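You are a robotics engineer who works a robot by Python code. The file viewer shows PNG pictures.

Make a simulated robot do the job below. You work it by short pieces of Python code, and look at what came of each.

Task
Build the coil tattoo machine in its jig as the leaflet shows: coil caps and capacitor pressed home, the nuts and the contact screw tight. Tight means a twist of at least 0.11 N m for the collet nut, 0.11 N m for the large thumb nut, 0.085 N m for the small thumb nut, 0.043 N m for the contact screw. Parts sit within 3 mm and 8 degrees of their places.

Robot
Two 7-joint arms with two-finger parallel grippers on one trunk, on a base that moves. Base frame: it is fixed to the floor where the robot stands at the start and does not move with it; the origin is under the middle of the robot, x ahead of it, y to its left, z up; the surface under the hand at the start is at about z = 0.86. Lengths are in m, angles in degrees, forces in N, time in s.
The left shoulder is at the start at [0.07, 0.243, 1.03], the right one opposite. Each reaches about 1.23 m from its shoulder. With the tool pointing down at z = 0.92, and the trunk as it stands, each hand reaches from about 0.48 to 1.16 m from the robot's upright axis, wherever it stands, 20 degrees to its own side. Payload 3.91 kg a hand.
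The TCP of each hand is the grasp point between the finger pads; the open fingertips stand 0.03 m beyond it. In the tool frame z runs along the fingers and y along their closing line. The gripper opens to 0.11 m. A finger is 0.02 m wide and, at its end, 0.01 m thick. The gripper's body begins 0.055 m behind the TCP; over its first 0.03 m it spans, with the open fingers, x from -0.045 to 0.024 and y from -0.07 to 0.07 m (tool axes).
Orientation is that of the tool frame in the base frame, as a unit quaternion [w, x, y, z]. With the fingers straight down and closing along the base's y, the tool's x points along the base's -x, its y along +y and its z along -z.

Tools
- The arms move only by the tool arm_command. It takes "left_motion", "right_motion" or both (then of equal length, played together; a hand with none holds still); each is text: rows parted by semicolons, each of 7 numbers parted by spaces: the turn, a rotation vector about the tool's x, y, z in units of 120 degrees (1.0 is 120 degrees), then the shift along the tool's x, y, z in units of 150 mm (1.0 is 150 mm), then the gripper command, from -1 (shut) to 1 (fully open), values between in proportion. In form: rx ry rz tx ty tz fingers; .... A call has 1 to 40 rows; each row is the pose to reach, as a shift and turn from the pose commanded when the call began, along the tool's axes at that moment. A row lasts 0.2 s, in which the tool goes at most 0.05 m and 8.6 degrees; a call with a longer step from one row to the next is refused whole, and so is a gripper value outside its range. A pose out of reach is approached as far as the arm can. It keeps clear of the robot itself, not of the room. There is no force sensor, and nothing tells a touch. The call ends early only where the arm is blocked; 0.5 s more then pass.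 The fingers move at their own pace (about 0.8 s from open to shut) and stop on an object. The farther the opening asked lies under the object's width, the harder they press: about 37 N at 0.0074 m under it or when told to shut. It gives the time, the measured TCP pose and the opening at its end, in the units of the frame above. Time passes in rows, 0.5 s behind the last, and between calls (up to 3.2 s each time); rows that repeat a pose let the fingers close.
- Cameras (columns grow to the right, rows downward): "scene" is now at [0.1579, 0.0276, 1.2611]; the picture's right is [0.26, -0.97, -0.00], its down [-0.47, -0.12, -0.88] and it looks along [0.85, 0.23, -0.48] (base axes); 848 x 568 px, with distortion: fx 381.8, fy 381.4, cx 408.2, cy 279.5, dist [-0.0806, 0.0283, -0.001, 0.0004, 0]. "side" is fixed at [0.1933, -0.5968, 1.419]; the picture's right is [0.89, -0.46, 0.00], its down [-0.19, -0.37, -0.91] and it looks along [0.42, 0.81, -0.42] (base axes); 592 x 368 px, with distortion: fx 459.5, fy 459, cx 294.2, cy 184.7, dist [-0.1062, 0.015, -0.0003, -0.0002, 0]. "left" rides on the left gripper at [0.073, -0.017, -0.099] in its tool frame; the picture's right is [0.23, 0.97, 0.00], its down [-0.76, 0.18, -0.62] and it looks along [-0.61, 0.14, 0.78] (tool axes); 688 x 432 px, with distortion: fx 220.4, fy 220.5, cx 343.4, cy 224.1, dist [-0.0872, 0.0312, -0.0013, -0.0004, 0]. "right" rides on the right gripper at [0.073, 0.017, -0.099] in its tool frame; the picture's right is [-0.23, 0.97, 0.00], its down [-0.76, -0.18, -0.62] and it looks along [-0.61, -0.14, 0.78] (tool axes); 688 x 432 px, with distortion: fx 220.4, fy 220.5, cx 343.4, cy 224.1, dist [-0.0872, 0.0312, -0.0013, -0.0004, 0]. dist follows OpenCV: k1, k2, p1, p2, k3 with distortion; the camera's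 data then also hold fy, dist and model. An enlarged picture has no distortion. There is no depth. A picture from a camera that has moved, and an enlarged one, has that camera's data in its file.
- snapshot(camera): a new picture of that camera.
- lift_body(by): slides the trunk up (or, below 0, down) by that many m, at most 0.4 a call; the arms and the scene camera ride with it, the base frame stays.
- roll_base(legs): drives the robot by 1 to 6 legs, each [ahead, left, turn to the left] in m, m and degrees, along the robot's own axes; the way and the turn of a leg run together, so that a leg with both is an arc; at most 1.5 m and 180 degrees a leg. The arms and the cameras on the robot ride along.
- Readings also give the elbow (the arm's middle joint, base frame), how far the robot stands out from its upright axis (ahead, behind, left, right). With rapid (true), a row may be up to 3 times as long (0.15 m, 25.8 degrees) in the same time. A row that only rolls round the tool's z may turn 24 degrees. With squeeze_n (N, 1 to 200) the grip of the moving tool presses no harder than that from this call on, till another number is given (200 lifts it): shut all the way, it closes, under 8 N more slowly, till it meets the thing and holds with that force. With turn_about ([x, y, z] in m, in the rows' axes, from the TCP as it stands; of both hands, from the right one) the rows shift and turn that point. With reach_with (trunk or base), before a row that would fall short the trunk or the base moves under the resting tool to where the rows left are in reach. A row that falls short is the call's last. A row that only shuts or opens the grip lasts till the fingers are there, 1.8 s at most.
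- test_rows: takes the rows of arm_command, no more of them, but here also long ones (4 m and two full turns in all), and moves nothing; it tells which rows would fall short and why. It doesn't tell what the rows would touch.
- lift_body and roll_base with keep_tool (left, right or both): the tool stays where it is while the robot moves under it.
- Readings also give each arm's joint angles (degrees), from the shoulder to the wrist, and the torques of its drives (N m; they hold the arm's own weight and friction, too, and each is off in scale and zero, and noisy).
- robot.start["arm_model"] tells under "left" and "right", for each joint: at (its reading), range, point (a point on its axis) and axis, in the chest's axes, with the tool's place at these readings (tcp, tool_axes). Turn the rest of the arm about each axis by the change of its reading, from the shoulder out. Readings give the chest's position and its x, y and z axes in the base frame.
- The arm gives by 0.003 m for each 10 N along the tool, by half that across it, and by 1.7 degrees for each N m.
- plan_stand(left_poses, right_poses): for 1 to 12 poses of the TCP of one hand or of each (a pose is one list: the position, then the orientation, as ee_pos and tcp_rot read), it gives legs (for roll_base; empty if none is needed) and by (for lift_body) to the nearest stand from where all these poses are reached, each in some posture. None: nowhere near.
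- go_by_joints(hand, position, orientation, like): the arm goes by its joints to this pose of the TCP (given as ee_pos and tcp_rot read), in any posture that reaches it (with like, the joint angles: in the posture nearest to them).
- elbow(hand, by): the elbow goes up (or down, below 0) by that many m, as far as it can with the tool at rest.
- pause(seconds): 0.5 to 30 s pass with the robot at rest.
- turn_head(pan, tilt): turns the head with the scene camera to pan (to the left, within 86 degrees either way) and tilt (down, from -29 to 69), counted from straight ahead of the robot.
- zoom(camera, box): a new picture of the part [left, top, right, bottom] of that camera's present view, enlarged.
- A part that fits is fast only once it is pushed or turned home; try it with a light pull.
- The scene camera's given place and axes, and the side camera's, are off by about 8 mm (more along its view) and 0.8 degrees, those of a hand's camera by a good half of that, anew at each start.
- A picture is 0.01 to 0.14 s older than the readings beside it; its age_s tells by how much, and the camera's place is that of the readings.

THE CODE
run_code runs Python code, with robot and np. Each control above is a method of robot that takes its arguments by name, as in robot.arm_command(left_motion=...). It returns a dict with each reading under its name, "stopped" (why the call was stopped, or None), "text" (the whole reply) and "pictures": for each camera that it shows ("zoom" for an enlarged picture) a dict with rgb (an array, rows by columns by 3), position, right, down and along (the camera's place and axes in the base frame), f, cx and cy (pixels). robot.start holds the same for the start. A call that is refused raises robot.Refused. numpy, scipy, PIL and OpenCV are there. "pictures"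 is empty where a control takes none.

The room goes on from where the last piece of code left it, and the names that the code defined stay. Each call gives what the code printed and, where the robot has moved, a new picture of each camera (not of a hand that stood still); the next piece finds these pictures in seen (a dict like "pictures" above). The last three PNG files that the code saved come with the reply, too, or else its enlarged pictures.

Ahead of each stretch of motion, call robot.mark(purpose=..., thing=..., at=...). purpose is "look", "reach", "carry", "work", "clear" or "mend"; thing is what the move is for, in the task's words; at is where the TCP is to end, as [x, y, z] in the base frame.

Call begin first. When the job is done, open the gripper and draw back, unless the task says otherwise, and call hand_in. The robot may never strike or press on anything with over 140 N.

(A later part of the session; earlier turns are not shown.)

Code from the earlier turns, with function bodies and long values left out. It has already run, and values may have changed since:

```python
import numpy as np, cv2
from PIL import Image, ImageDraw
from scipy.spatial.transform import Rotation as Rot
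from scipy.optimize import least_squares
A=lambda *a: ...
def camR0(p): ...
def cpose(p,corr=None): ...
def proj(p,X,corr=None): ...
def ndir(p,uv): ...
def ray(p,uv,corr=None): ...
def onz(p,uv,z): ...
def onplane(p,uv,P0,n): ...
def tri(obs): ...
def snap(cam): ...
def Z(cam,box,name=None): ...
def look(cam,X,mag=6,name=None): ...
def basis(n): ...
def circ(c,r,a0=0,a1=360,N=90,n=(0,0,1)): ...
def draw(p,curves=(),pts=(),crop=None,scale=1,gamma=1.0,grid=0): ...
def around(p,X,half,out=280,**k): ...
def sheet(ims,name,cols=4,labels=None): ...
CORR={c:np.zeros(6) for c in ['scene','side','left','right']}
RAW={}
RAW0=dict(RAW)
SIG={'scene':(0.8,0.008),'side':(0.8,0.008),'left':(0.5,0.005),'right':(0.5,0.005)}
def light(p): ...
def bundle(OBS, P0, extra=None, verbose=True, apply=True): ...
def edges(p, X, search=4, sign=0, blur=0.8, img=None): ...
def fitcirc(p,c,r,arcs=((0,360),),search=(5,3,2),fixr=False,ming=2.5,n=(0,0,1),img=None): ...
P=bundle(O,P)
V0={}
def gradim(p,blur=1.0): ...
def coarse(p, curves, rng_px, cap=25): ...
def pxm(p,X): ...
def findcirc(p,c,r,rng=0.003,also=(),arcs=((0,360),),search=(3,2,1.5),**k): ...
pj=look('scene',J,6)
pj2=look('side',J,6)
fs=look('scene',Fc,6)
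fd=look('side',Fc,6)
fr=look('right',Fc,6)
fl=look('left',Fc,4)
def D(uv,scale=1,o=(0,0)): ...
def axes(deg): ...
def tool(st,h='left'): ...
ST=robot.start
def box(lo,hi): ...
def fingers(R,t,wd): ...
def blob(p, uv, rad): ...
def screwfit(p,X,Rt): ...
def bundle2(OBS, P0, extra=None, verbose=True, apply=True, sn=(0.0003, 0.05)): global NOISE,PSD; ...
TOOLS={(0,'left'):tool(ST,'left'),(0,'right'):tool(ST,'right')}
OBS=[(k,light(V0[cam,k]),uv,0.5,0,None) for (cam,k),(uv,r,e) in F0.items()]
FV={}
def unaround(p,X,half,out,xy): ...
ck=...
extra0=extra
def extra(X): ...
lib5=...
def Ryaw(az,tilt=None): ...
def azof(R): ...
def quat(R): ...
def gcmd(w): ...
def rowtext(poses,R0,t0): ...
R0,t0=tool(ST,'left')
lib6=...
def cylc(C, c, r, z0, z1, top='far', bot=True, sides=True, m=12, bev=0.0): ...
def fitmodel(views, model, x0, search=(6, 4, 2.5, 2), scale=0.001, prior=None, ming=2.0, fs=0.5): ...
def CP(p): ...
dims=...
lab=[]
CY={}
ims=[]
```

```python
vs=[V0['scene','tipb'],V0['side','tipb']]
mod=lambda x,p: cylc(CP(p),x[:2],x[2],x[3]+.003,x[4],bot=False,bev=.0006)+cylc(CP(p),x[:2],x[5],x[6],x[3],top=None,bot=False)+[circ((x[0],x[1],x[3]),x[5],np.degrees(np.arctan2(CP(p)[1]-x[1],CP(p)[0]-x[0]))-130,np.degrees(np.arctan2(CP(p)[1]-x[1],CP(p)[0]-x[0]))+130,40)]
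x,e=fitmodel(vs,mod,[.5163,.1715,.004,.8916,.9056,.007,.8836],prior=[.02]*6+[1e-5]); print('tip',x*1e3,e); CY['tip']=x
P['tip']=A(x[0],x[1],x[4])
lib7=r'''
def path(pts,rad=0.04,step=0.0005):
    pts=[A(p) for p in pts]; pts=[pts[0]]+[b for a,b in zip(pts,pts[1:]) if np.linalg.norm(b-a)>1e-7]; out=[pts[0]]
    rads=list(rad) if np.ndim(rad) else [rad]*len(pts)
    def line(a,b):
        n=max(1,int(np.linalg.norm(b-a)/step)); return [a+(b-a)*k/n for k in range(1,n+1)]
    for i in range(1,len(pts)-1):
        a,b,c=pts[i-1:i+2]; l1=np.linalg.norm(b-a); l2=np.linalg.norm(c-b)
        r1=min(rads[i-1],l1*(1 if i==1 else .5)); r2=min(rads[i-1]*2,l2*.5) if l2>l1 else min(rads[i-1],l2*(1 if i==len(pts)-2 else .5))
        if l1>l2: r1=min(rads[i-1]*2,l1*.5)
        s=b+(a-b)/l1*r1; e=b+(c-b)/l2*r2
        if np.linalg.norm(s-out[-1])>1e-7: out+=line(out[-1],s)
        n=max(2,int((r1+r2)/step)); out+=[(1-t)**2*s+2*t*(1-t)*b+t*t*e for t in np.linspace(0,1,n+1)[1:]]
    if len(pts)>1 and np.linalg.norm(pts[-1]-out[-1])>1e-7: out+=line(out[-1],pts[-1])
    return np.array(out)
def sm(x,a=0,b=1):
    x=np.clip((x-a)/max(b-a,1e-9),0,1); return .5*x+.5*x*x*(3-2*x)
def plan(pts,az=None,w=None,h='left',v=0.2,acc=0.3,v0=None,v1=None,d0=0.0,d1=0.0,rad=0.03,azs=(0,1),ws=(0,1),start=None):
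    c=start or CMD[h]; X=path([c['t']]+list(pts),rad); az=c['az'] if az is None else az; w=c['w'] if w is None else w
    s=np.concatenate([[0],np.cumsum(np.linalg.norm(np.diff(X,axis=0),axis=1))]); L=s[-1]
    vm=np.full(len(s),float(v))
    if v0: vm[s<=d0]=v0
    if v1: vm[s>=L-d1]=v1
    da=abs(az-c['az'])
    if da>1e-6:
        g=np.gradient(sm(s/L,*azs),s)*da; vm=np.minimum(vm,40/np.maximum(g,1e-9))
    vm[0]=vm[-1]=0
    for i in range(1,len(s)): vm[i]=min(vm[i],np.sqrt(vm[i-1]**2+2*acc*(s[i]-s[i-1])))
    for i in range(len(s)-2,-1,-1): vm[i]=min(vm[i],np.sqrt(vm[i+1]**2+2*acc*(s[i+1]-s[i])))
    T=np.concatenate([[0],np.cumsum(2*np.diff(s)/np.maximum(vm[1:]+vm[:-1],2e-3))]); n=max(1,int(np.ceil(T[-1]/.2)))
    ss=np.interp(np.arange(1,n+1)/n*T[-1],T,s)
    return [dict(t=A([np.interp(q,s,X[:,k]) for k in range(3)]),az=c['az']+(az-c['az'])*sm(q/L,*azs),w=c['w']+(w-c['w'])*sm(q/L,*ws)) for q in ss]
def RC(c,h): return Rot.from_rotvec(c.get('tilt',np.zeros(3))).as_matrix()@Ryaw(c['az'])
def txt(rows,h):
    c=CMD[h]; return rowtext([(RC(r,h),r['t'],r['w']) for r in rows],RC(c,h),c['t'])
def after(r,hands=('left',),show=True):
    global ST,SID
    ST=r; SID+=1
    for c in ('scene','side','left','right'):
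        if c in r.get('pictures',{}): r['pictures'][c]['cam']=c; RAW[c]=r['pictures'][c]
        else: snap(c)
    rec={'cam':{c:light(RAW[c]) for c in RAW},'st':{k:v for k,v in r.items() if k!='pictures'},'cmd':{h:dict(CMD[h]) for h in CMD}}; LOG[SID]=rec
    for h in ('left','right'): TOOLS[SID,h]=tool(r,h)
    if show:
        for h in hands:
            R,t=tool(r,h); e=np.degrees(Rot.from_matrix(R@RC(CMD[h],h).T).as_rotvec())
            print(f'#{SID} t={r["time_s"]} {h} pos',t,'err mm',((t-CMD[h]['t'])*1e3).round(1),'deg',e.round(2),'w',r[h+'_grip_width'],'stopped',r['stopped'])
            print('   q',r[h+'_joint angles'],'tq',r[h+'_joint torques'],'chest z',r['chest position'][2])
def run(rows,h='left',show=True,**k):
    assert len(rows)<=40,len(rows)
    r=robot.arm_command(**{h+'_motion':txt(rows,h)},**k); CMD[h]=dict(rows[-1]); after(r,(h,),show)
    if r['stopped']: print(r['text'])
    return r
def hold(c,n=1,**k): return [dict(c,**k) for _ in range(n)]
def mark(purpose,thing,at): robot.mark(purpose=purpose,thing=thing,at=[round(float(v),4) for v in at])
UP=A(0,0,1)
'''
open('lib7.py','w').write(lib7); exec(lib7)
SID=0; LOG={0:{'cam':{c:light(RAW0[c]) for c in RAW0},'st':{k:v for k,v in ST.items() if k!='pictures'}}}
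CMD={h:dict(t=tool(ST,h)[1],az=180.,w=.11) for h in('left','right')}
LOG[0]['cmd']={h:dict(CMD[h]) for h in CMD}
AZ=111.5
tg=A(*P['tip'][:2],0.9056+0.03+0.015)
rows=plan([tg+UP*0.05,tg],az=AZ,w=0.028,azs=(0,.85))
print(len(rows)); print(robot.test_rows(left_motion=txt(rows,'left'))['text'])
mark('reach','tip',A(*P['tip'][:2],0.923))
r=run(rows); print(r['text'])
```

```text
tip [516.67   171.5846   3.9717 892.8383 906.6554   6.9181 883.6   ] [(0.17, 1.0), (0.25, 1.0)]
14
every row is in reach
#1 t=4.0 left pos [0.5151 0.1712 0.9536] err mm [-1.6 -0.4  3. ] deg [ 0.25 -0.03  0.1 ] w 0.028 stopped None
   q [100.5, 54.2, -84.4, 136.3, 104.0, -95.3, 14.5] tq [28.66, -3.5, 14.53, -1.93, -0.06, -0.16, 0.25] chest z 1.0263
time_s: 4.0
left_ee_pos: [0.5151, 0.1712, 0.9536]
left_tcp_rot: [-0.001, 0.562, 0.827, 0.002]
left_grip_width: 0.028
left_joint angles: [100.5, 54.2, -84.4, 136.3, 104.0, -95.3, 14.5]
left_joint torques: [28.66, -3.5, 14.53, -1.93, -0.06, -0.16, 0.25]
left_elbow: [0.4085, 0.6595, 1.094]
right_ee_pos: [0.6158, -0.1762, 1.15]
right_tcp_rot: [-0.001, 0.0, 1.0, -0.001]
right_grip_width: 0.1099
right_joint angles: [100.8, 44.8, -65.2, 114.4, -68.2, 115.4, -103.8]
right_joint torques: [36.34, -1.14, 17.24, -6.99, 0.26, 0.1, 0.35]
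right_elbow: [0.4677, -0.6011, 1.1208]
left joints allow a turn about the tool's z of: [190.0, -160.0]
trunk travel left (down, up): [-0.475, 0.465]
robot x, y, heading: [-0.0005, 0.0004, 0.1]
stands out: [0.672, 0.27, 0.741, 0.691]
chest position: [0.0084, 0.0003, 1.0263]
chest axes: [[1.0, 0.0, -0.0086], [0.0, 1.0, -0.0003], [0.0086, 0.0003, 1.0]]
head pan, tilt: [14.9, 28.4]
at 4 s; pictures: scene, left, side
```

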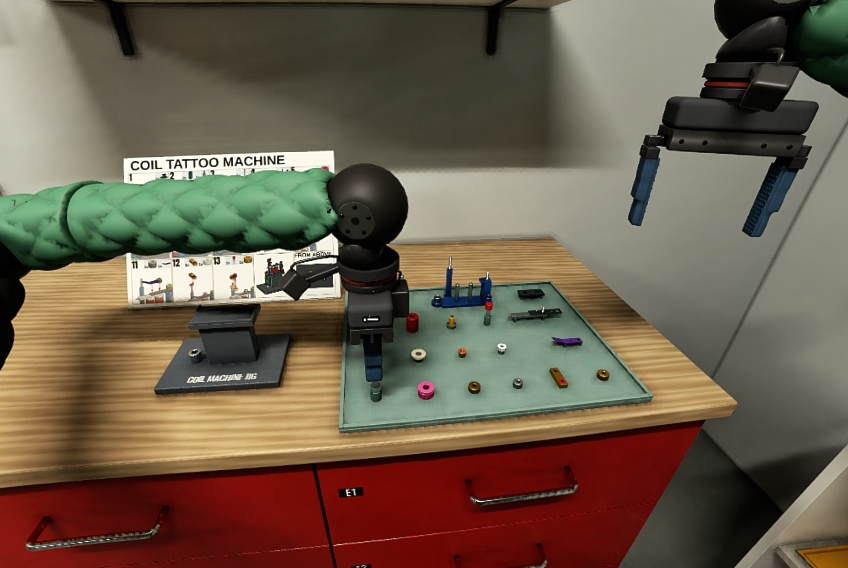

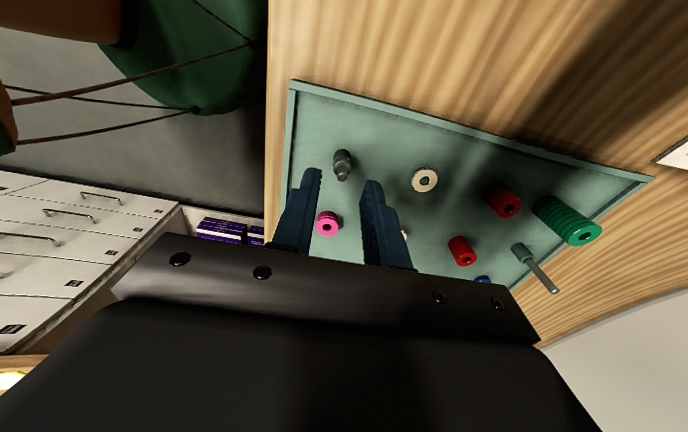

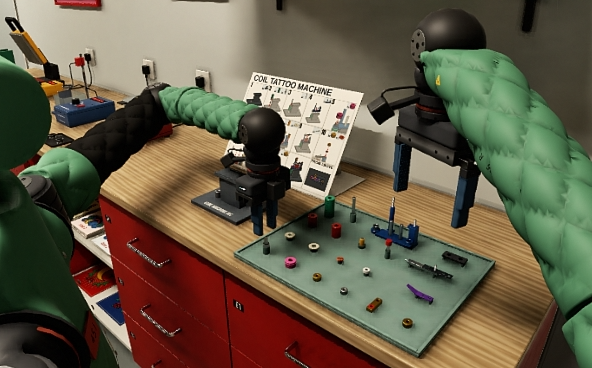

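```python
for s in (0,1):
    for h in('left','right'):
        R,t=TOOLS[s,h]; p=LOG[s]['cam'][h]; print(s,h,(A(p['position'])-t)@R*1e3,np.degrees(Rot.from_matrix(R.T@camR0(p)).as_rotvec()))
    print(LOG[s]['cam']['scene']['position'],LOG[s]['cam']['scene']['right'],LOG[s]['cam']['scene']['along'])
HR={'pink':(4.58,11.2),'brass1':(2.88,8.2),'brass2':(2.88,8.2),'grey':(2.38,6.8),'cap1':(4.38,11.1),'cap2':(4.38,11.1),'washer':(3.02,6.9),'spacer':(2.97,6.7),'coil1':(4.55,10.8),'coil2':(4.55,10.8),'grip':(4.44,12.2),'collet':(4.55,6.4),'socket':(4.45,8.6),'capac':(3.79,None)}
def holes(cam,keys,rng=0.0025,add=True,sig=0.5,ims=None,lab=None):
    out={}
    for k in keys:
        r,ro=HR[k]; p=look(cam,P[k]); c,rf,e,E=findcirc(p,P[k],r/1e3,rng,also=[ro/1e3] if ro else [])
        ok=e<0.35*max(1,pxm(p,c)/5000) and abs(rf*1e3-r)<.25
        print(cam,k,((c-P[k])*1e3).round(2),round(rf*1e3,2),round(e,2),'' if ok else 'REJ'); out[k]=(p,c)
        if ok and add: OBS.append((k,light(p),proj(p,c),np.hypot(sig,pxm(p,c)*0.00008),SID,None))
        if ims is not None: ims.append(around(p,c,0.014,200,curves=[circ(c,rf)],pts=[P[k]],gamma=.7)); lab.append(cam+' '+k)
    return out
ims=[];lab=[]
holes('left',['pink','cap1','coil1','coil2','grip'],ims=ims,lab=lab)
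holes('scene',['pink','brass1','brass2','cap2','coil2','capac','socket','collet'],ims=ims,lab=lab)
sheet(ims,'z1.png',7,lab)
R_,t_=TOOLS[SID,'left']; ims=[]
for cam in('left','scene','side'):
    p=look(cam,P['tip']+UP*.01,5); ims.append(around(p,P['tip']+UP*.01,.035,450,curves=fingers(R_,t_,.028)+mod(CY['tip'],p),gamma=.6))
sheet(ims,'z2.png',3)
```

```text
0 left [ 73.0623 -16.0515 -97.1862] [-32.4774 -25.8174  73.6003]
0 right [ 73.7     16.103  -98.5324] [-27.2857 -34.4949  98.7414]
[0.1579 0.0276 1.2611] [ 0.2567 -0.9665 -0.0008] [ 0.8464  0.2253 -0.4825]
1 left [ 72.7628 -17.6954 -98.4557] [-32.579  -25.8586  73.8065]
1 right [ 72.8975  18.2025 -98.691 ] [-27.482  -34.5361  98.7486]
[0.1578 0.0261 1.2584] [ 0.2567 -0.9665 -0.0019] [ 0.8464  0.2258 -0.4823]
left pink [-1.29 -3.31  0.  ] 4.62 0.08 
left cap1 [-0.75 -2.23  0.  ] 4.45 0.18 
left coil1 [ 0.44 -1.92  0.  ] 4.62 0.12 
left coil2 [ 0.84 -2.77  0.  ] 4.61 0.09 
left grip [ 1.8  -1.64  0.  ] 4.49 0.22 
scene pink [-0.03 -0.07  0.  ] 4.57 0.08 
scene brass1 [ 0.02 -0.06  0.  ] 2.88 0.1 
scene brass2 [ 0.03 -0.14  0.  ] 2.86 0.15 
scene cap2 [-0.14 -0.08  0.  ] 4.38 0.11 
scene coil2 [0.02 0.   0.  ] 4.52 0.11 
scene capac [0.08 0.03 0.  ] 3.77 0.15 
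scene socket [-0.03 -0.06 -0.  ] 4.53 0.16 
scene collet [-0.  -0.1  0. ] 4.67 0.2
at 4 s; pictures: z1.png, z2.png
```

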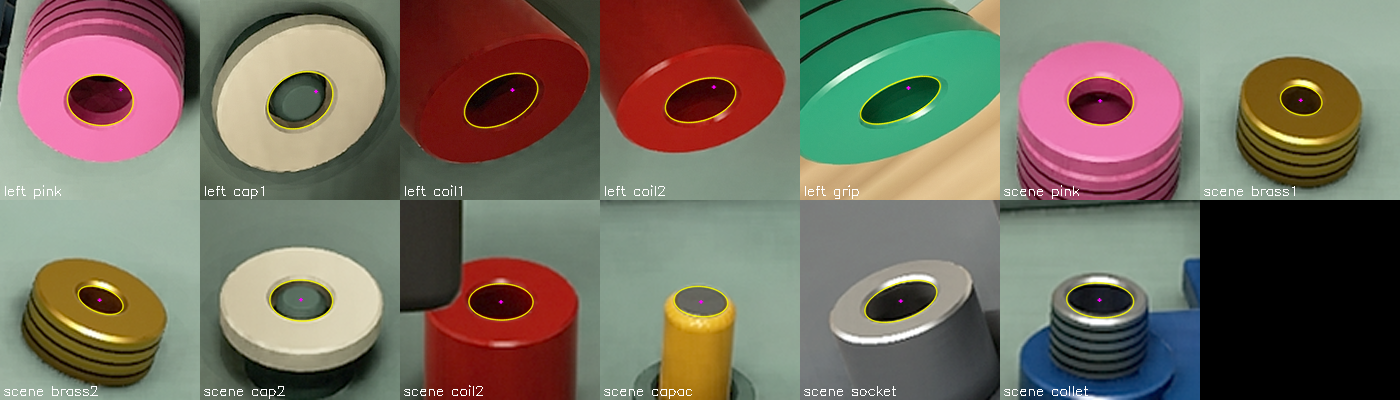

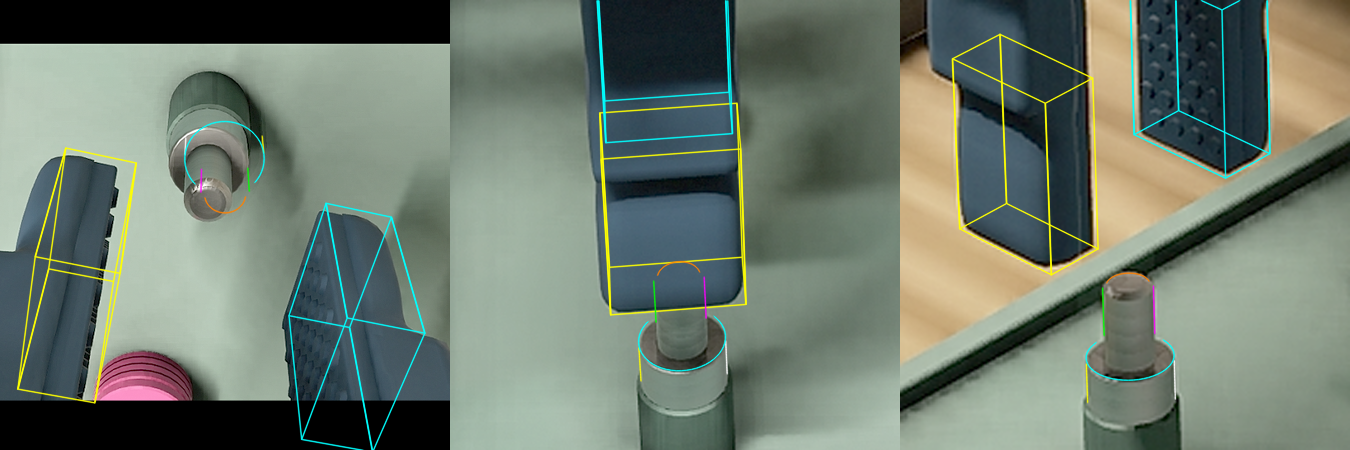

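```python
lib8=r'''
def mount0(s):
    a=np.radians(13.2); e=np.radians(51.53); al=A(-np.cos(e)*np.cos(a),s*np.cos(e)*np.sin(a),np.sin(e)); ri=A(s*np.sin(a),np.cos(a),0)
    return np.column_stack([ri,np.cross(al,ri),al]),A(.073,-s*.0171,-.0986)
M0={'left':mount0(1),'right':mount0(-1)}
def tool0(sid,h):
    p=LOG[sid]['cam'][h]; Rm,tm=M0[h]; R=camR0(p)@Rm.T; return R,A(p['position'])-R@tm
def TL(h='left',sid=None):
    R,t=tool0(SID if sid is None else sid,h); d=DT[h]; return R@Rot.from_rotvec(d[:3]).as_matrix(),t+R@d[3:]
def bundle3(OBS,P0,extra=None,verbose=True,apply=True):
    global PSD
    names=sorted({o[0] for o in OBS}); cams=list(CORR); nc=len(cams)*6; npnt=3*len(names); H=['left','right',None]; ix={n:i for i,n in enumerate(names)}
    x0=np.concatenate([CORR[c] for c in cams]+[P0[n] for n in names]+[DT['left'],DT['right']])
    nd=np.array([ndir(o[1],o[2])[0] for o in OBS])
    R0=np.array([o[1]['R0'] if 'R0' in o[1] else camR0(o[1]) for o in OBS]); T0=np.array([o[1]['position'] for o in OBS])
    ci=np.array([cams.index(o[1]['cam']) for o in OBS]); pi=np.array([ix[o[0]] for o in OBS]); w=np.array([o[1]['f']/o[3] for o in OBS])
    hi=np.array([H.index(o[5]) for o in OBS]); tl=[tool0(o[4],o[5]) if o[5] else (np.eye(3),np.zeros(3)) for o in OBS]
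    TR=np.array([a for a,b in tl]); TT=np.array([b for a,b in tl])
    rd={}
    for h in H[:2]:
        L=[];last=None
        for s in LOG:
            R,t=tool0(s,h); Rr,tr=tool(LOG[s]['st'],h)
            if last is None or np.abs(tr-last).max()>0: L.append(np.concatenate([Rot.from_matrix(R.T@Rr).as_rotvec(),R.T@(tr-t)]))
            last=tr
        rd[h]=(np.mean(L,0),len(L))
    def ores(x):
        C=x[:nc].reshape(-1,6); X=x[nc:nc+npnt].reshape(-1,3)[pi]; N=np.vstack([x[nc+npnt:].reshape(-1,6),np.zeros(6)])
        X=np.einsum('nij,nj->ni',Rot.from_rotvec(N[:,:3]).as_matrix()[hi],X)+N[hi,3:]
        X=np.einsum('nij,nj->ni',TR,X)+TT
        Y=np.einsum('ni,nij->nj',X-T0,R0)-C[ci,3:]
        Y=np.einsum('ni,nij->nj',Y,Rot.from_rotvec(C[:,:3]).as_matrix()[ci])
        return (Y[:,:2]/Y[:,2:]-nd[:,:2])*w[:,None]
    def f(x):
        C=x[:nc].reshape(-1,6); pr=[]
        for i,c in enumerate(cams):
            a,t=SIG[c]; pr+=list(C[i,:3]/np.radians(a*.7))+list(C[i,3:]/(A(.6,.6,1.2)*t))
        ex=extra({n:x[nc+3*i:nc+3*i+3] for i,n in enumerate(names)}) if extra else []
        N=x[nc+npnt:].reshape(-1,6)
        for i,h in enumerate(H[:2]):
            pr+=list(N[i]/A([np.radians(.1)]*3+[.0004]*3))+list((N[i]-rd[h][0])/A([np.radians(.15)]*3+[.0008]*3)*np.sqrt(rd[h][1]))
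        r=ores(x); m=np.linalg.norm(r,axis=1,keepdims=True)+1e-9; r=r*np.sqrt(2/(np.sqrt(1+m*m/4)+1))
        return np.concatenate([r.ravel(),pr,ex,(x[nc:nc+npnt]-x0[nc:nc+npnt])/0.3])
    s=least_squares(f,x0,x_scale=1e-3,method='lm',max_nfev=25*len(x0))
    cov=np.linalg.inv(s.jac.T@s.jac); sd=np.sqrt(np.diag(cov)); r=ores(s.x)
    if apply:
        for i,c in enumerate(cams): CORR[c]=s.x[6*i:6*i+6].copy()
        DT['left']=s.x[-12:-6].copy(); DT['right']=s.x[-6:].copy()
    out={n:s.x[nc+3*i:nc+3*i+3].copy() for i,n in enumerate(names)}; PSD={n:sd[nc+3*i:nc+3*i+3] for i,n in enumerate(names)}
    if verbose:
        for i,c in enumerate(cams):
            m=ci==i; v=s.x[6*i:6*i+6]
            print(c,'rot',np.degrees(v[:3]).round(2),'t',(v[3:]*1e3).round(1),'sd',np.degrees(sd[6*i:6*i+3]).round(2),(sd[6*i+3:6*i+6]*1e3).round(1),'rms',np.sqrt((r[m]**2).mean()).round(2) if m.any() else None)
        for h in H[:2]: print('DT',h,np.degrees(DT[h][:3]).round(2),(DT[h][3:]*1e3).round(2),'readings',np.degrees(rd[h][0][:3]).round(2),(rd[h][0][3:]*1e3).round(2),rd[h][1])
        for o,e in zip(OBS,r):
            if np.linalg.norm(e)>3: print('  big',o[0],o[1]['cam'],o[4],e.round(1))
    return out
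def status(h='left'):
    R,t=TL(h); e=np.degrees(Rot.from_matrix(R@RC(CMD[h],h).T).as_rotvec())
    print(f'   cam-based {h}',(t*1e3).round(1),'err',((t-CMD[h]['t'])*1e3).round(2),'deg',e.round(2),'tip err',((t+R[:,2]*.03-CMD[h]['t']-RC(CMD[h],h)[:,2]*.03)*1e3).round(2))
'''
open('lib8.py','w').write(lib8); exec(lib8)
DT={'left':np.zeros(6),'right':np.zeros(6)}
P.update(bundle3(OBS,P,extra))
for k in ['s0','s1','f+1+1','brass1','pink','socket','collet']: print(k,P[k],PSD[k])
status(); status('right'); print(TL('left',0),TL('right',0))
```

```text
scene rot [-0.12  0.01 -0.41] t [-3.6 -8.4 -3.6] sd [0.06 0.04 0.03] [0.5 0.6 0.3] rms 0.45
side rot [-0.55 -0.55 -0.16] t [ 2.9 -0.9  4.1] sd [0.05 0.04 0.06] [0.7 0.8 0.7] rms 0.59
left rot [-0.07 -0.37 -0.2 ] t [ 1.7  2.1 -0.2] sd [0.07 0.04 0.03] [0.2 0.3 0.3] rms 0.52
right rot [-0.12  0.61 -0.59] t [-4.  -0.9 -3.6] sd [0.06 0.04 0.03] [0.3 0.4 0.3] rms 0.61
DT left [ 0.17  0.11 -0.11] [ 0.46 -0.5   0.1 ] readings [-0.01  0.13 -0.02] [ 0.32 -0.19 -0.62] 2
DT right [-0.01 -0.01  0.09] [-0.02  0.16 -0.22] readings [-0.02  0.05  0.08] [-0.18 -0.12  0.09] 2
s0 [ 0.0233 -0.0459 -0.0641] [0.0002 0.0001 0.0002]
s1 [ 0.0233 -0.0252 -0.0641] [0.0002 0.     0.0002]
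f+1+1 [0.0098 0.056  0.03  ] [0.0001 0.0001 0.0001]
brass1 [0.5664 0.0404 0.8758] [0.0003 0.0003 0.0003]
pink [0.5404 0.1054 0.881 ] [0.0002 0.0002 0.0003]
socket [0.5049 0.4635 0.89  ] [0.0005 0.0006 0.0007]
collet [0.7752 0.1364 0.8844] [0.0004 0.0003 0.0004]
   cam-based left [514.  170.7 953.6] err [-2.62 -0.89  2.97] deg [0.17 0.06 0.09] tip err [-2.66 -0.8   2.97]
   cam-based right [ 616.2 -174.8 1150.5] err [-0.53 -0.3   0.77] deg [-0.08 -0.03 -0.01] tip err [-0.52 -0.34  0.77]
(array([[-1.    , -0.0011, -0.0022],
       [-0.0011,  1.    , -0.0021],
       [ 0.0022, -0.0021, -1.    ]]), array([0.6767, 0.4316, 1.1471])) (array([[-1.    ,  0.0002, -0.0002],
       [ 0.0002,  1.    , -0.0028],
       [ 0.0002, -0.0028, -1.    ]]), array([ 0.616 , -0.1753,  1.1498]))
at 4 s; pictures: none, as the robot has not moved
```

```python
def fingers(R,t,wd,z0=0.004):
    return [box((-.0098,s*(wd/2+.001),z0),(.0098,s*(wd/2+.01),.03))@R.T+t for s in(-1,1)]
def azto(p,c): C=CP(p); return np.degrees(np.arctan2(C[1]-c[1],C[0]-c[0]))
pl=look('left',P['tip']-UP*.008,6)
tipmod=lambda x,p: cylc(CP(p),x[:2],x[2],x[3]+.003,x[4],bot=False,bev=.0006)+cylc(CP(p),x[:2],x[5],x[3]-.008,x[3],top=None,bot=False)+[circ((x[0],x[1],x[3]),x[5],azto(p,x)-130,azto(p,x)+130,40)]
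vs=[V0['scene','tipb'],V0['side','tipb']]
x,e=fitmodel(vs,tipmod,[.5148,.1703,.004,.8928,.9066,.007]); print(x*1e3,e)
x,e=fitmodel(vs+[pl],tipmod,x,search=(8,5,3,2)); print(x*1e3,e); CY['tip']=x; P['tip']=A(x[0],x[1],x[4])
R_,t_=TL(); ims=[]
for cam in('left','scene','side'):
    p=look(cam,P['tip']+UP*.01,5); ims.append(around(p,P['tip']+UP*.01,.035,450,curves=fingers(R_,t_,.028)+tipmod(CY['tip'],p),gamma=.6))
sheet(ims,'z2.png',3)
```

```text
[514.8937 170.4876   3.974  892.6361 906.4623   6.9279] [(0.17, 1.0), (0.24, 1.0)]
[514.597  170.3286   3.9662 892.8875 906.7066   6.8866] [(0.25, 1.0), (0.67, 1.0), (0.52, 0.98)]
at 4 s; pictures: z2.png
```

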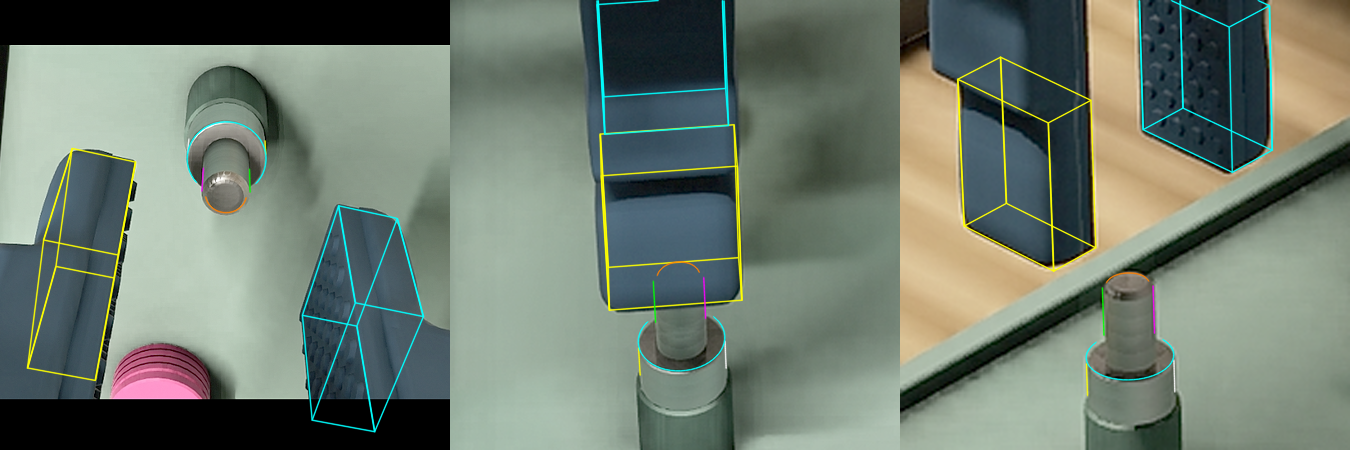

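```python
def tiperr(h='left'):
    R,t=TL(h); return t+R[:,2]*.03-CMD[h]['t']-RC(CMD[h],h)[:,2]*.03
def tipnow(h='left'):
    R,t=TL(h); return t+R[:,2]*.03
def cmdfor(tipxyz,h='left',err=None):
    # TCP command that brings the middle of the fingertips to tipxyz, with the present bias taken out
    return A(tipxyz)-RC(CMD[h],h)[:,2]*.03-(tiperr(h) if err is None else err)
tg=A(*P['tip'][:2],0.8950)
rows=plan([cmdfor(tg)],w=0.020,v=0.06,acc=.15)
r=run(rows); status(); print((tipnow()-tg)*1e3)
```

```text
#2 t=5.5 left pos [0.5161 0.1721 0.9246] err mm [-1.2  1.   2.6] deg [0.22 0.12 0.1 ] w 0.021 stopped None
   q [98.0, 54.3, -85.8, 136.9, 100.7, -94.0, 14.6] tq [27.39, -1.81, 14.09, -1.11, -0.11, -0.01, 0.15] chest z 1.0263
   cam-based left [516.  171.5 923.2] err [-1.25  0.34  1.22] deg [0.07 0.24 0.15] tip err [-1.37  0.38  1.22]
[ 1.2833  1.1768 -1.7528]
at 5 s; pictures: scene, left, side
```

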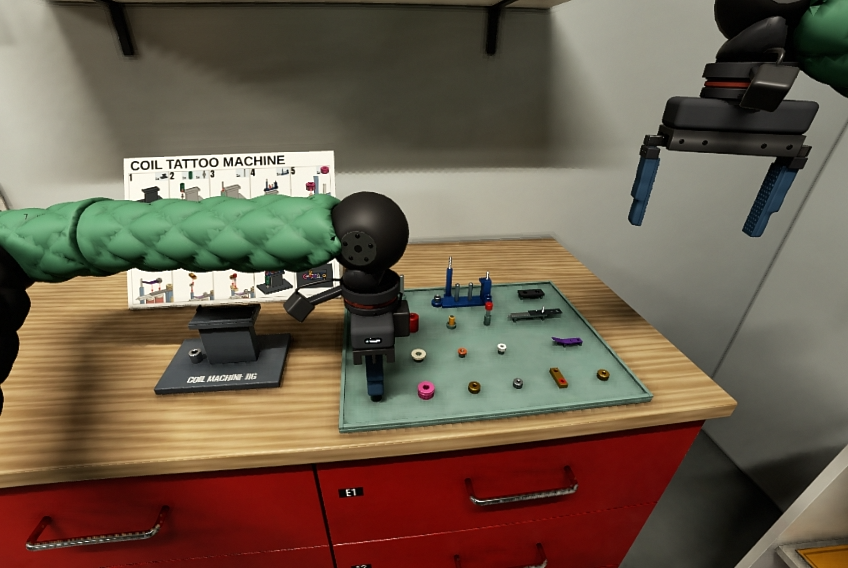

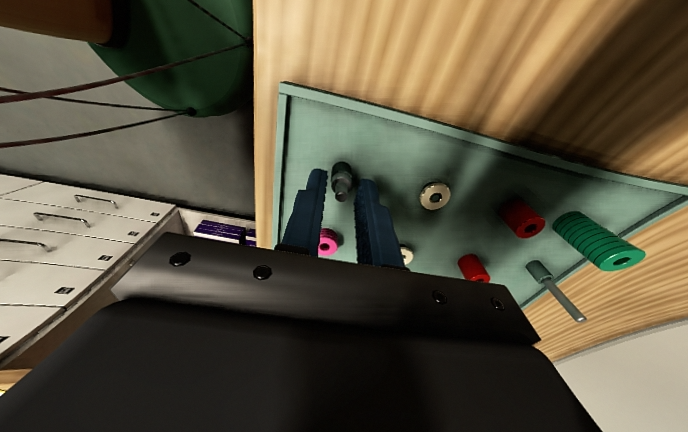

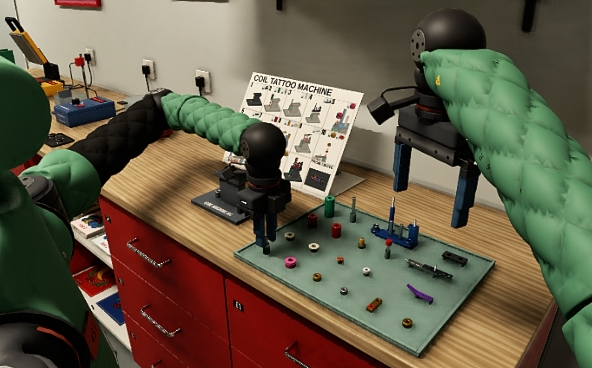

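```python
ims=[];lab=[]
holes('left',['cap1','coil1','coil2','grip'],ims=ims,lab=lab)
sheet(ims,'z1.png',7,lab)
R_,t_=TL(); ims=[]
for cam in('left','scene','side'):
    p=look(cam,P['tip']-UP*.005,6); ims.append(around(p,P['tip']-UP*.005,.025,450,curves=fingers(R_,t_,.021)+tipmod(CY['tip'],p),gamma=.5))
sheet(ims,'z2.png',3)
print(LOG[SID]['cam']['left']['position'],snap('left')['position'])
```

```text
left cap1 [0.2  1.62 0.  ] 4.38 0.21 
left coil1 [-0.62  1.49  0.  ] 4.5 0.22 
left coil2 [-1.02  2.46  0.  ] 4.3 0.2 
left grip [-2.01  1.25  0.  ] 4.34 0.31 
[0.474  0.2328 1.022 ] [0.474  0.2328 1.022 ]
at 5 s; pictures: z1.png, z2.png
```

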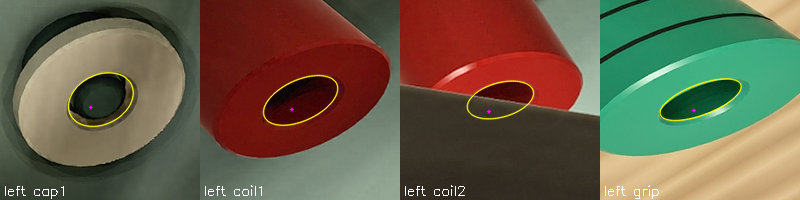

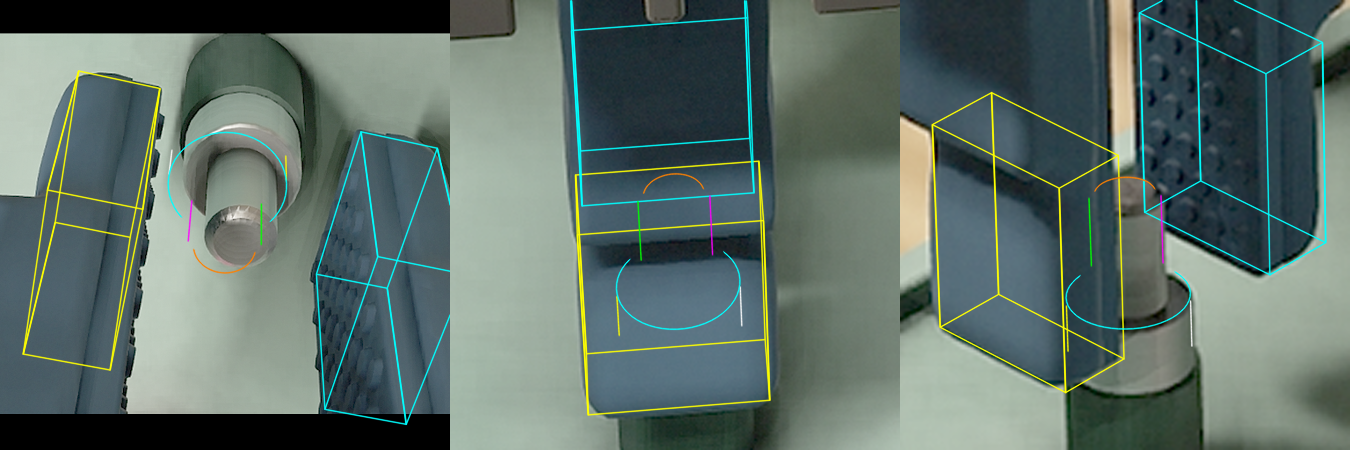

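```python
lib9=r'''
HANDS=('left','right')
def cpose(p,corr=None):
    c=p['cam']
    if c in HANDS:
        R,t=EST[p['sid'],c]; Rm,tm=MOUNT[c]; return R@Rm,t+R@tm
    k=CORR[c]; R=p['R0'] if 'R0' in p else camR0(p)
    return R@Rot.from_rotvec(k[:3]).as_matrix(), A(p['position'])+R@k[3:6]
def snap(cam):
    r=robot.snapshot(camera=cam); p=r['pictures'][cam]; p['cam']=cam; p['sid']=SID; RAW[cam]=p; return p
def Z(cam,box,name=None):
    r=robot.zoom(camera=cam,box=[float(b) for b in box]); p=r['pictures']['zoom']; p['cam']=cam; p['R0']=camR0(p); p['sid']=SID
    if name: Image.fromarray(p['rgb']).save(name)
    return p
def TL(h='left',sid=None): return EST[SID if sid is None else sid,h]
def cmdpose(sid,h):
    c=LOG[sid]['cmd'][h]; return RC(c,h),c['t']
def after(r,hands=('left',),show=True):
    global ST,SID
    ST=r; SID+=1
    for c in ('scene','side','left','right'):
        if c in r.get('pictures',{}): r['pictures'][c]['cam']=c; r['pictures'][c]['sid']=SID; RAW[c]=r['pictures'][c]
        else: snap(c)
    LOG[SID]={'cam':{c:light(RAW[c]) for c in RAW},'st':{k:v for k,v in r.items() if k!='pictures'},'cmd':{h:dict(CMD[h]) for h in CMD}}
    for h in HANDS:
        R0,t0=cmdpose(SID-1,h); R1,t1=cmdpose(SID,h); Re,te=EST[SID-1,h]
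        EST[SID,h]=(Re@R0.T@R1,t1+te-t0)
    if show:
        for h in hands:
            R,t=tool(r,h); e=np.degrees(Rot.from_matrix(R@RC(CMD[h],h).T).as_rotvec()); R2,t2=tool0(SID,h); e2=np.degrees(Rot.from_matrix(R2@RC(CMD[h],h).T).as_rotvec())
            print(f'#{SID} t={r["time_s"]} {h} cmd',(CMD[h]['t']*1e3).round(1),'az',round(CMD[h]['az'],1),'read-cmd',((t-CMD[h]['t'])*1e3).round(1),e.round(2),'cam-cmd',((t2-CMD[h]['t'])*1e3).round(1),e2.round(2),'w',r[h+'_grip_width'],'stopped',r['stopped'])
            print('   q',r[h+'_joint angles'],'tq',r[h+'_joint torques'],'chest z',r['chest position'][2],r.get(h+" joints allow a turn about the tool's z of"))
def status(h='left',sid=None):
    sid=SID if sid is None else sid; R,t=TL(h,sid); Rc,tc=cmdpose(sid,h); e=np.degrees(Rot.from_matrix(R@Rc.T).as_rotvec())
    print(f'   #{sid} est {h} tip',((t+R[:,2]*.03)*1e3).round(2),'tcp err',((t-tc)*1e3).round(2),'deg',e.round(2),'tip err',((t+R[:,2]*.03-tc-Rc[:,2]*.03)*1e3).round(2))
def rv(R): return Rot.from_matrix(R).as_rotvec()
def RV(v): return Rot.from_rotvec(v).as_matrix()
def bundle4(OBS,P0,extra=None,verbose=True,apply=True,big=3):
    global PSD,KSD
    names=sorted({o[0] for o in OBS}); ix={n:i for i,n in enumerate(names)}; cams=['scene','side','left','right']; npnt=3*len(names)
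    keys=sorted({(o[4],o[5]) for o in OBS if o[5]}|{(o[4],o[1]['cam']) for o in OBS if o[1]['cam'] in HANDS}); nk=len(keys)
    mo=[np.concatenate([rv(M0[h][0].T@MOUNT[h][0]),M0[h][0].T@(MOUNT[h][1]-M0[h][1])]) for h in HANDS]
    x0=np.concatenate([CORR['scene'],CORR['side']]+mo+[P0[n] for n in names]+[np.zeros(6*nk)])
    nd=np.array([ndir(o[1],o[2])[0] for o in OBS]); ci=np.array([cams.index(o[1]['cam']) for o in OBS]); pi=np.array([ix[o[0]] for o in OBS]); w=np.array([o[1]['f']/o[3] for o in OBS])
    R0=np.array([M0[o[1]['cam']][0] if o[1]['cam'] in HANDS else (o[1]['R0'] if 'R0' in o[1] else camR0(o[1])) for o in OBS])
    T0=np.array([M0[o[1]['cam']][1] if o[1]['cam'] in HANDS else o[1]['position'] for o in OBS])
    kp=np.array([keys.index((o[4],o[5])) if o[5] else nk for o in OBS]); kc=np.array([keys.index((o[4],o[1]['cam'])) if o[1]['cam'] in HANDS else nk for o in OBS])
    TR=np.array([EST[k][0] for k in keys]+[np.eye(3)]); TT=np.array([EST[k][1] for k in keys]+[np.zeros(3)])
    df=lambda k,Rt: np.concatenate([rv(Rt[0]@EST[k][0].T),Rt[1]-EST[k][1]])
    m1=np.array([df(k,tool(LOG[k[0]]['st'],k[1])) for k in keys]); m2=np.array([df(k,tool0(*k)) for k in keys]); sr=A([np.radians(.17)]*3+[.0012]*3)
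    def ores(x):
        C=x[:24].reshape(-1,6); X=x[24:24+npnt].reshape(-1,3)[pi]; N=np.vstack([x[24+npnt:].reshape(-1,6),np.zeros(6)])
        RR=RV(N[:,:3])@TR; tt=TT+N[:,3:]
        X=np.einsum('nij,nj->ni',RR[kp],X)+tt[kp]; X=np.einsum('nji,nj->ni',RR[kc],X-tt[kc])
        Y=np.einsum('ni,nij->nj',X-T0,R0)-C[ci,3:]; Y=np.einsum('ni,nij->nj',Y,RV(C[:,:3])[ci])
        return (Y[:,:2]/Y[:,2:]-nd[:,:2])*w[:,None]
    ps=np.concatenate([[np.radians(SIG[c][0]*.7)]*3+list(A(.6,.6,1.2)*SIG[c][1]) for c in cams])
    def f(x):
        ex=extra({n:x[24+3*i:27+3*i] for i,n in enumerate(names)}) if extra else []
        N=x[24+npnt:].reshape(-1,6); r=ores(x); m=np.linalg.norm(r,axis=1,keepdims=True)+1e-9; r=r*np.sqrt(2/(np.sqrt(1+m*m/4)+1))
        return np.concatenate([r.ravel(),x[:24]/ps,ex,(x[24:24+npnt]-x0[24:24+npnt])/0.3,((N-m1)/sr).ravel(),((N-m2)/sr).ravel()])
    x=x0.copy()
    for it in range(8):
        f0=f(x); Jm=np.column_stack([(f(x+np.eye(1,len(x),i)[0]*1e-7)-f0)/1e-7 for i in range(len(x))]); d=np.linalg.lstsq(Jm,-f0,rcond=None)[0]; x=x+d
        if np.abs(d).max()<1e-5: break
    sd=np.sqrt(np.diag(np.linalg.inv(Jm.T@Jm))); r=ores(x)
    if apply:
        CORR['scene']=x[:6].copy(); CORR['side']=x[6:12].copy()
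        for i,h in enumerate(HANDS): c=x[12+6*i:18+6*i]; MOUNT[h]=(M0[h][0]@RV(c[:3]),M0[h][1]+M0[h][0]@c[3:])
        for i,k in enumerate(keys): n=x[24+npnt+6*i:30+npnt+6*i]; EST[k]=(RV(n[:3])@EST[k][0],EST[k][1]+n[3:])
    out={n:x[24+3*i:27+3*i].copy() for i,n in enumerate(names)}; PSD={n:sd[24+3*i:27+3*i] for i,n in enumerate(names)}; KSD={k:sd[24+npnt+6*i:30+npnt+6*i] for i,k in enumerate(keys)}
    if verbose:
        for i,c in enumerate(cams):
            m=ci==i; v=x[6*i:6*i+6]
            print(c,'rot',np.degrees(v[:3]).round(2),'t',(v[3:]*1e3).round(1),'sd',np.degrees(sd[6*i:6*i+3]).round(2),(sd[6*i+3:6*i+6]*1e3).round(1),'rms',np.sqrt((r[m]**2).mean()).round(2) if m.any() else None)
        for o,e in zip(OBS,r):
            if np.linalg.norm(e)>big: print('  big',o[0],o[1]['cam'],o[4],e.round(1))
    return out
'''
open('lib9.py','w').write(lib9)
EST={}; MOUNT={}
for h in('left','right'):
    for s in LOG: EST[s,h]=TL(h,s)
    c=CORR[h]; Rm=M0[h][0]@Rot.from_rotvec(c[:3]).as_matrix(); tm=M0[h][1]+M0[h][0]@c[3:]; dR=Rot.from_rotvec(DT[h][:3]).as_matrix()
    MOUNT[h]=(dR.T@Rm,dR.T@(tm-DT[h][3:]))
exec(lib9)
for o in OBS: o[1]['sid']=o[4]
for c in RAW: RAW[c]['sid']=SID; RAW0[c]['sid']=0
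for p in list(V0.values())+[fs,fd,fl,fr,pj,pj2]: p['sid']=0
pl['sid']=1
OBS=[o for o in OBS if not(o[0]=='coil2' and o[4]==2)]
# the tip's collar rim as one more mark
def tipfit(p,c):
    m=lambda x,p: tipmod(A(x[0],x[1],.00397,c[2],c[2]+.0138,.0069),p)
    sh,_=coarse(p,m(c,p),.003*pxm(p,c)); c1=onz(p,proj(p,c)+sh,c[2])
    x,e=fitmodel([p],m,c1[:2],search=(3,2)); return A(x[0],x[1],c[2]),e
P['tipc']=A(*CY['tip'][:2],CY['tip'][3])
pl2=look('left',P['tipc'],6)
for p in [V0['scene','tipb'],V0['side','tipb'],pl,pl2]:
    c,e=tipfit(p,P['tipc']); print(c,e); OBS.append(('tipc',light(p),proj(p,c),np.hypot(.5,pxm(p,c)*8e-5),p['sid'],None))
P.update(bundle4(OBS,P,extra))
for s in LOG: status('left',s); print('       sd',np.degrees(KSD[s,'left'][:3]).round(2),(KSD[s,'left'][3:]*1e3).round(2))
for k in ['s0','f+1+1','tipc','pink','socket','collet']: print(k,P[k],PSD[k])
```

```text
[0.5146 0.1704 0.8929] [(0.19, 1.0)]
[0.5148 0.1702 0.8929] [(0.25, 1.0)]
[0.5146 0.1703 0.8929] [(0.46, 0.99)]
[0.5154 0.1722 0.8929] [(0.48, 0.98)]
scene rot [-0.07  0.   -0.32] t [-3.7 -8.7 -2.9] sd [0.09 0.06 0.05] [0.7 1.  0.9] rms 0.41
side rot [-0.47 -0.45 -0.17] t [ 1.8 -0.1  5.1] sd [0.07 0.07 0.08] [1.2 1.2 1.6] rms 0.49
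left rot [-0.33 -0.28 -0.  ] t [2.  2.1 0.2] sd [0.1  0.06 0.04] [0.1 0.3 0.3] rms 0.3
right rot [-0.14  0.62 -0.64] t [-4.2 -1.1 -3.3] sd [0.11 0.05 0.04] [0.1 0.3 0.3] rms 0.55
   #0 est left tip [ 677.08  431.29 1118.14] tcp err [ 0.02  0.18 -0.36] deg [0.   0.06 0.06] tip err [-0.02  0.19 -0.36]
       sd [0.06 0.09 0.07] [0.61 0.65 0.54]
   #1 est left tip [515.25 171.67 923.  ] tcp err [-1.44 -0.01  2.4 ] deg [ 0.18 -0.06  0.03] tip err [-1.42  0.08  2.4 ]
       sd [0.1  0.09 0.07] [0.47 0.47 0.51]
   #2 est left tip [516.04 171.04 893.93] tcp err [-1.17 -0.16  1.9 ] deg [0.14 0.07 0.04] tip err [-1.21 -0.08  1.9 ]
       sd [0.11 0.09 0.08] [0.47 0.47 0.54]
s0 [ 0.0234 -0.0459 -0.064 ] [0.0002 0.0001 0.0002]
f+1+1 [0.0098 0.0559 0.03  ] [0.0001 0.0001 0.0001]
tipc [0.516  0.1713 0.8928] [0.0005 0.0005 0.0006]
pink [0.5417 0.1062 0.8808] [0.0005 0.0005 0.0005]
socket [0.5069 0.4653 0.8899] [0.0008 0.001  0.0008]
collet [0.7764 0.137  0.8847] [0.0006 0.0005 0.0006]
at 5 s; pictures: 180_zoom.png
```

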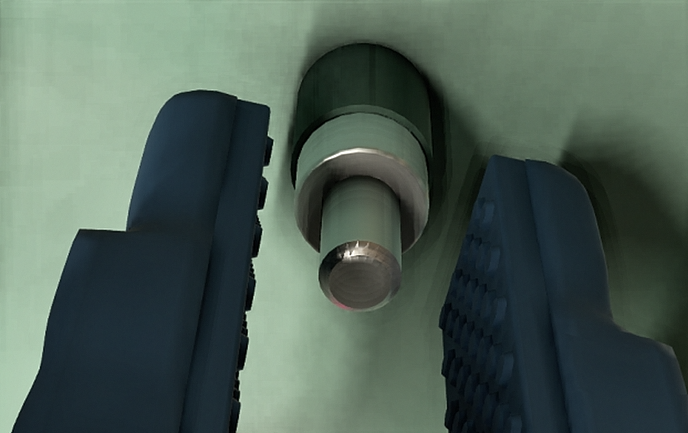

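```python
def axes(deg):
    a=np.radians(deg); return np.column_stack([[np.sin(a),-np.cos(a),0],[np.cos(a),np.sin(a),0],[0,0,1]])
UJ=axes(21.7); uJ,wJ=UJ[:,0],UJ[:,1]
r=run(hold(CMD['left'],1,w=0.0),squeeze_n=15)
assert 0.005<r['left_grip_width']<0.0095
mark('carry','tip',P['socket']+UP*0.039)
a=tipnow(); S=P['socket']; b=A(S[0],S[1],0.921)
pts=[A(a[0],a[1],0.935),A(a[0]-.003,a[1]+.11,1.005),A(b[0],b[1],1.005)-uJ*.014,A(b[0],b[1],0.945)-uJ*.004,b]
rows=plan([cmdfor(q) for q in pts],v0=.05,d0=.02,v1=.08,d1=.06,rad=[.015,.04,.015,.01])
print(len(rows)); 
for q in rows: print(((q['t']-S-UP*.03)@UJ*1e3).round(0),end=' ')
r=run(rows)
```

```text
#3 t=7.0 left cmd [517.3 171.1 922. ] az 111.5 read-cmd [-0.9  1.4  2.6] [0.03 0.25 0.01] cam-cmd [-0.5 -0.   1.6] [ 0.07  0.18 -0.09] w 0.0065 stopped None
   q [98.0, 54.4, -85.7, 136.8, 100.9, -94.1, 14.5] tq [28.88, -1.84, 14.72, -1.0, -0.02, -0.15, 0.19] chest z 1.0263 [180.0, -160.0]
18
[277. -99.   8.] [277. -99.  17.] [277. -99.  28.] [268. -96.  47.] [244. -87.  65.] [214. -76.  86.] [181. -64. 103.] [146. -52. 111.] [110. -40. 113.] [ 73. -28. 113.] [ 37. -16. 113.] [  2.  -4. 112.] [-11.   1.  95.] [-8.  1. 79.] [-5.  1. 64.] [-3.  1. 49.] [-1.  1. 35.] [ 0.  1. 29.] #4 t=11.1 left cmd [508.1 465.3 949.1] az 111.5 read-cmd [0.3 1.5 1.8] [0.   0.41 0.01] cam-cmd [-1.   1.7 -0.3] [-0.04  0.23 -0.04] w 0.0064 stopped None
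   q [94.8, 87.6, -79.6, 131.3, 100.2, -101.3, -23.8] tq [12.56, -1.83, 15.15, -0.67, -0.11, -0.01, 0.23] chest z 1.0293 [140.0, -190.0]
at 11 s; pictures: scene, left, side
```

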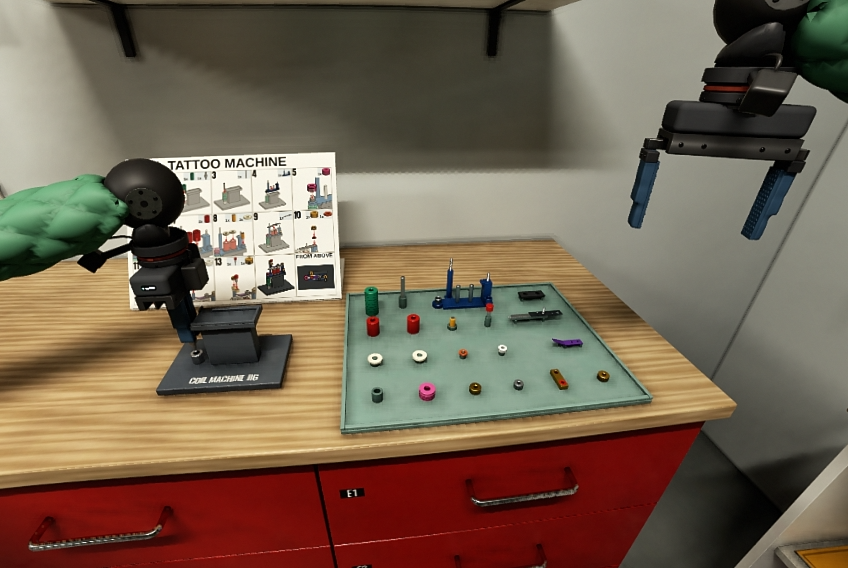

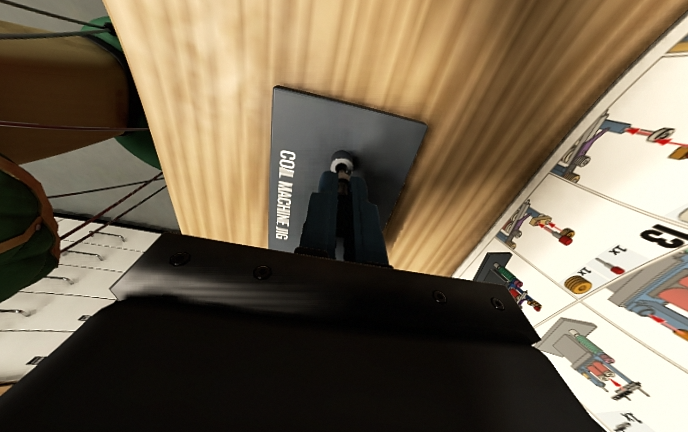

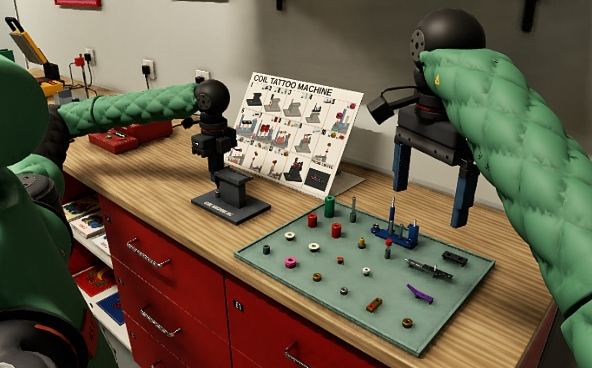

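```python
def tri3(X,half,curves=(),cams=('left','scene','side'),name='z1.png',out=450,gamma=.6,mag=6):
    ims=[];ps={}
    for cam in cams:
        m=mag if cam not in HANDS else min(mag,max(1.5,RAW[cam]['rgb'].shape[0]/(2.1*half*pxm(RAW[cam],X))))
        p=look(cam,X,m); ps[cam]=p; ims.append(around(p,X,half,out,curves=curves(p) if callable(curves) else curves,gamma=gamma))
    sheet(ims,name,3); return ps
R_,t_=TL(); c=tipnow()-UP*.0011
ps=tri3(S+UP*.014,.028,lambda p: fingers(R_,t_,.0065)+[circ(c,.0069),circ(c-UP*.008,.0069),circ(S,.00445),circ(S,.0087)])
tri3(S+UP*.014,.028,name='z2.png');
```

```text
at 11 s; pictures: z1.png, z2.png
```

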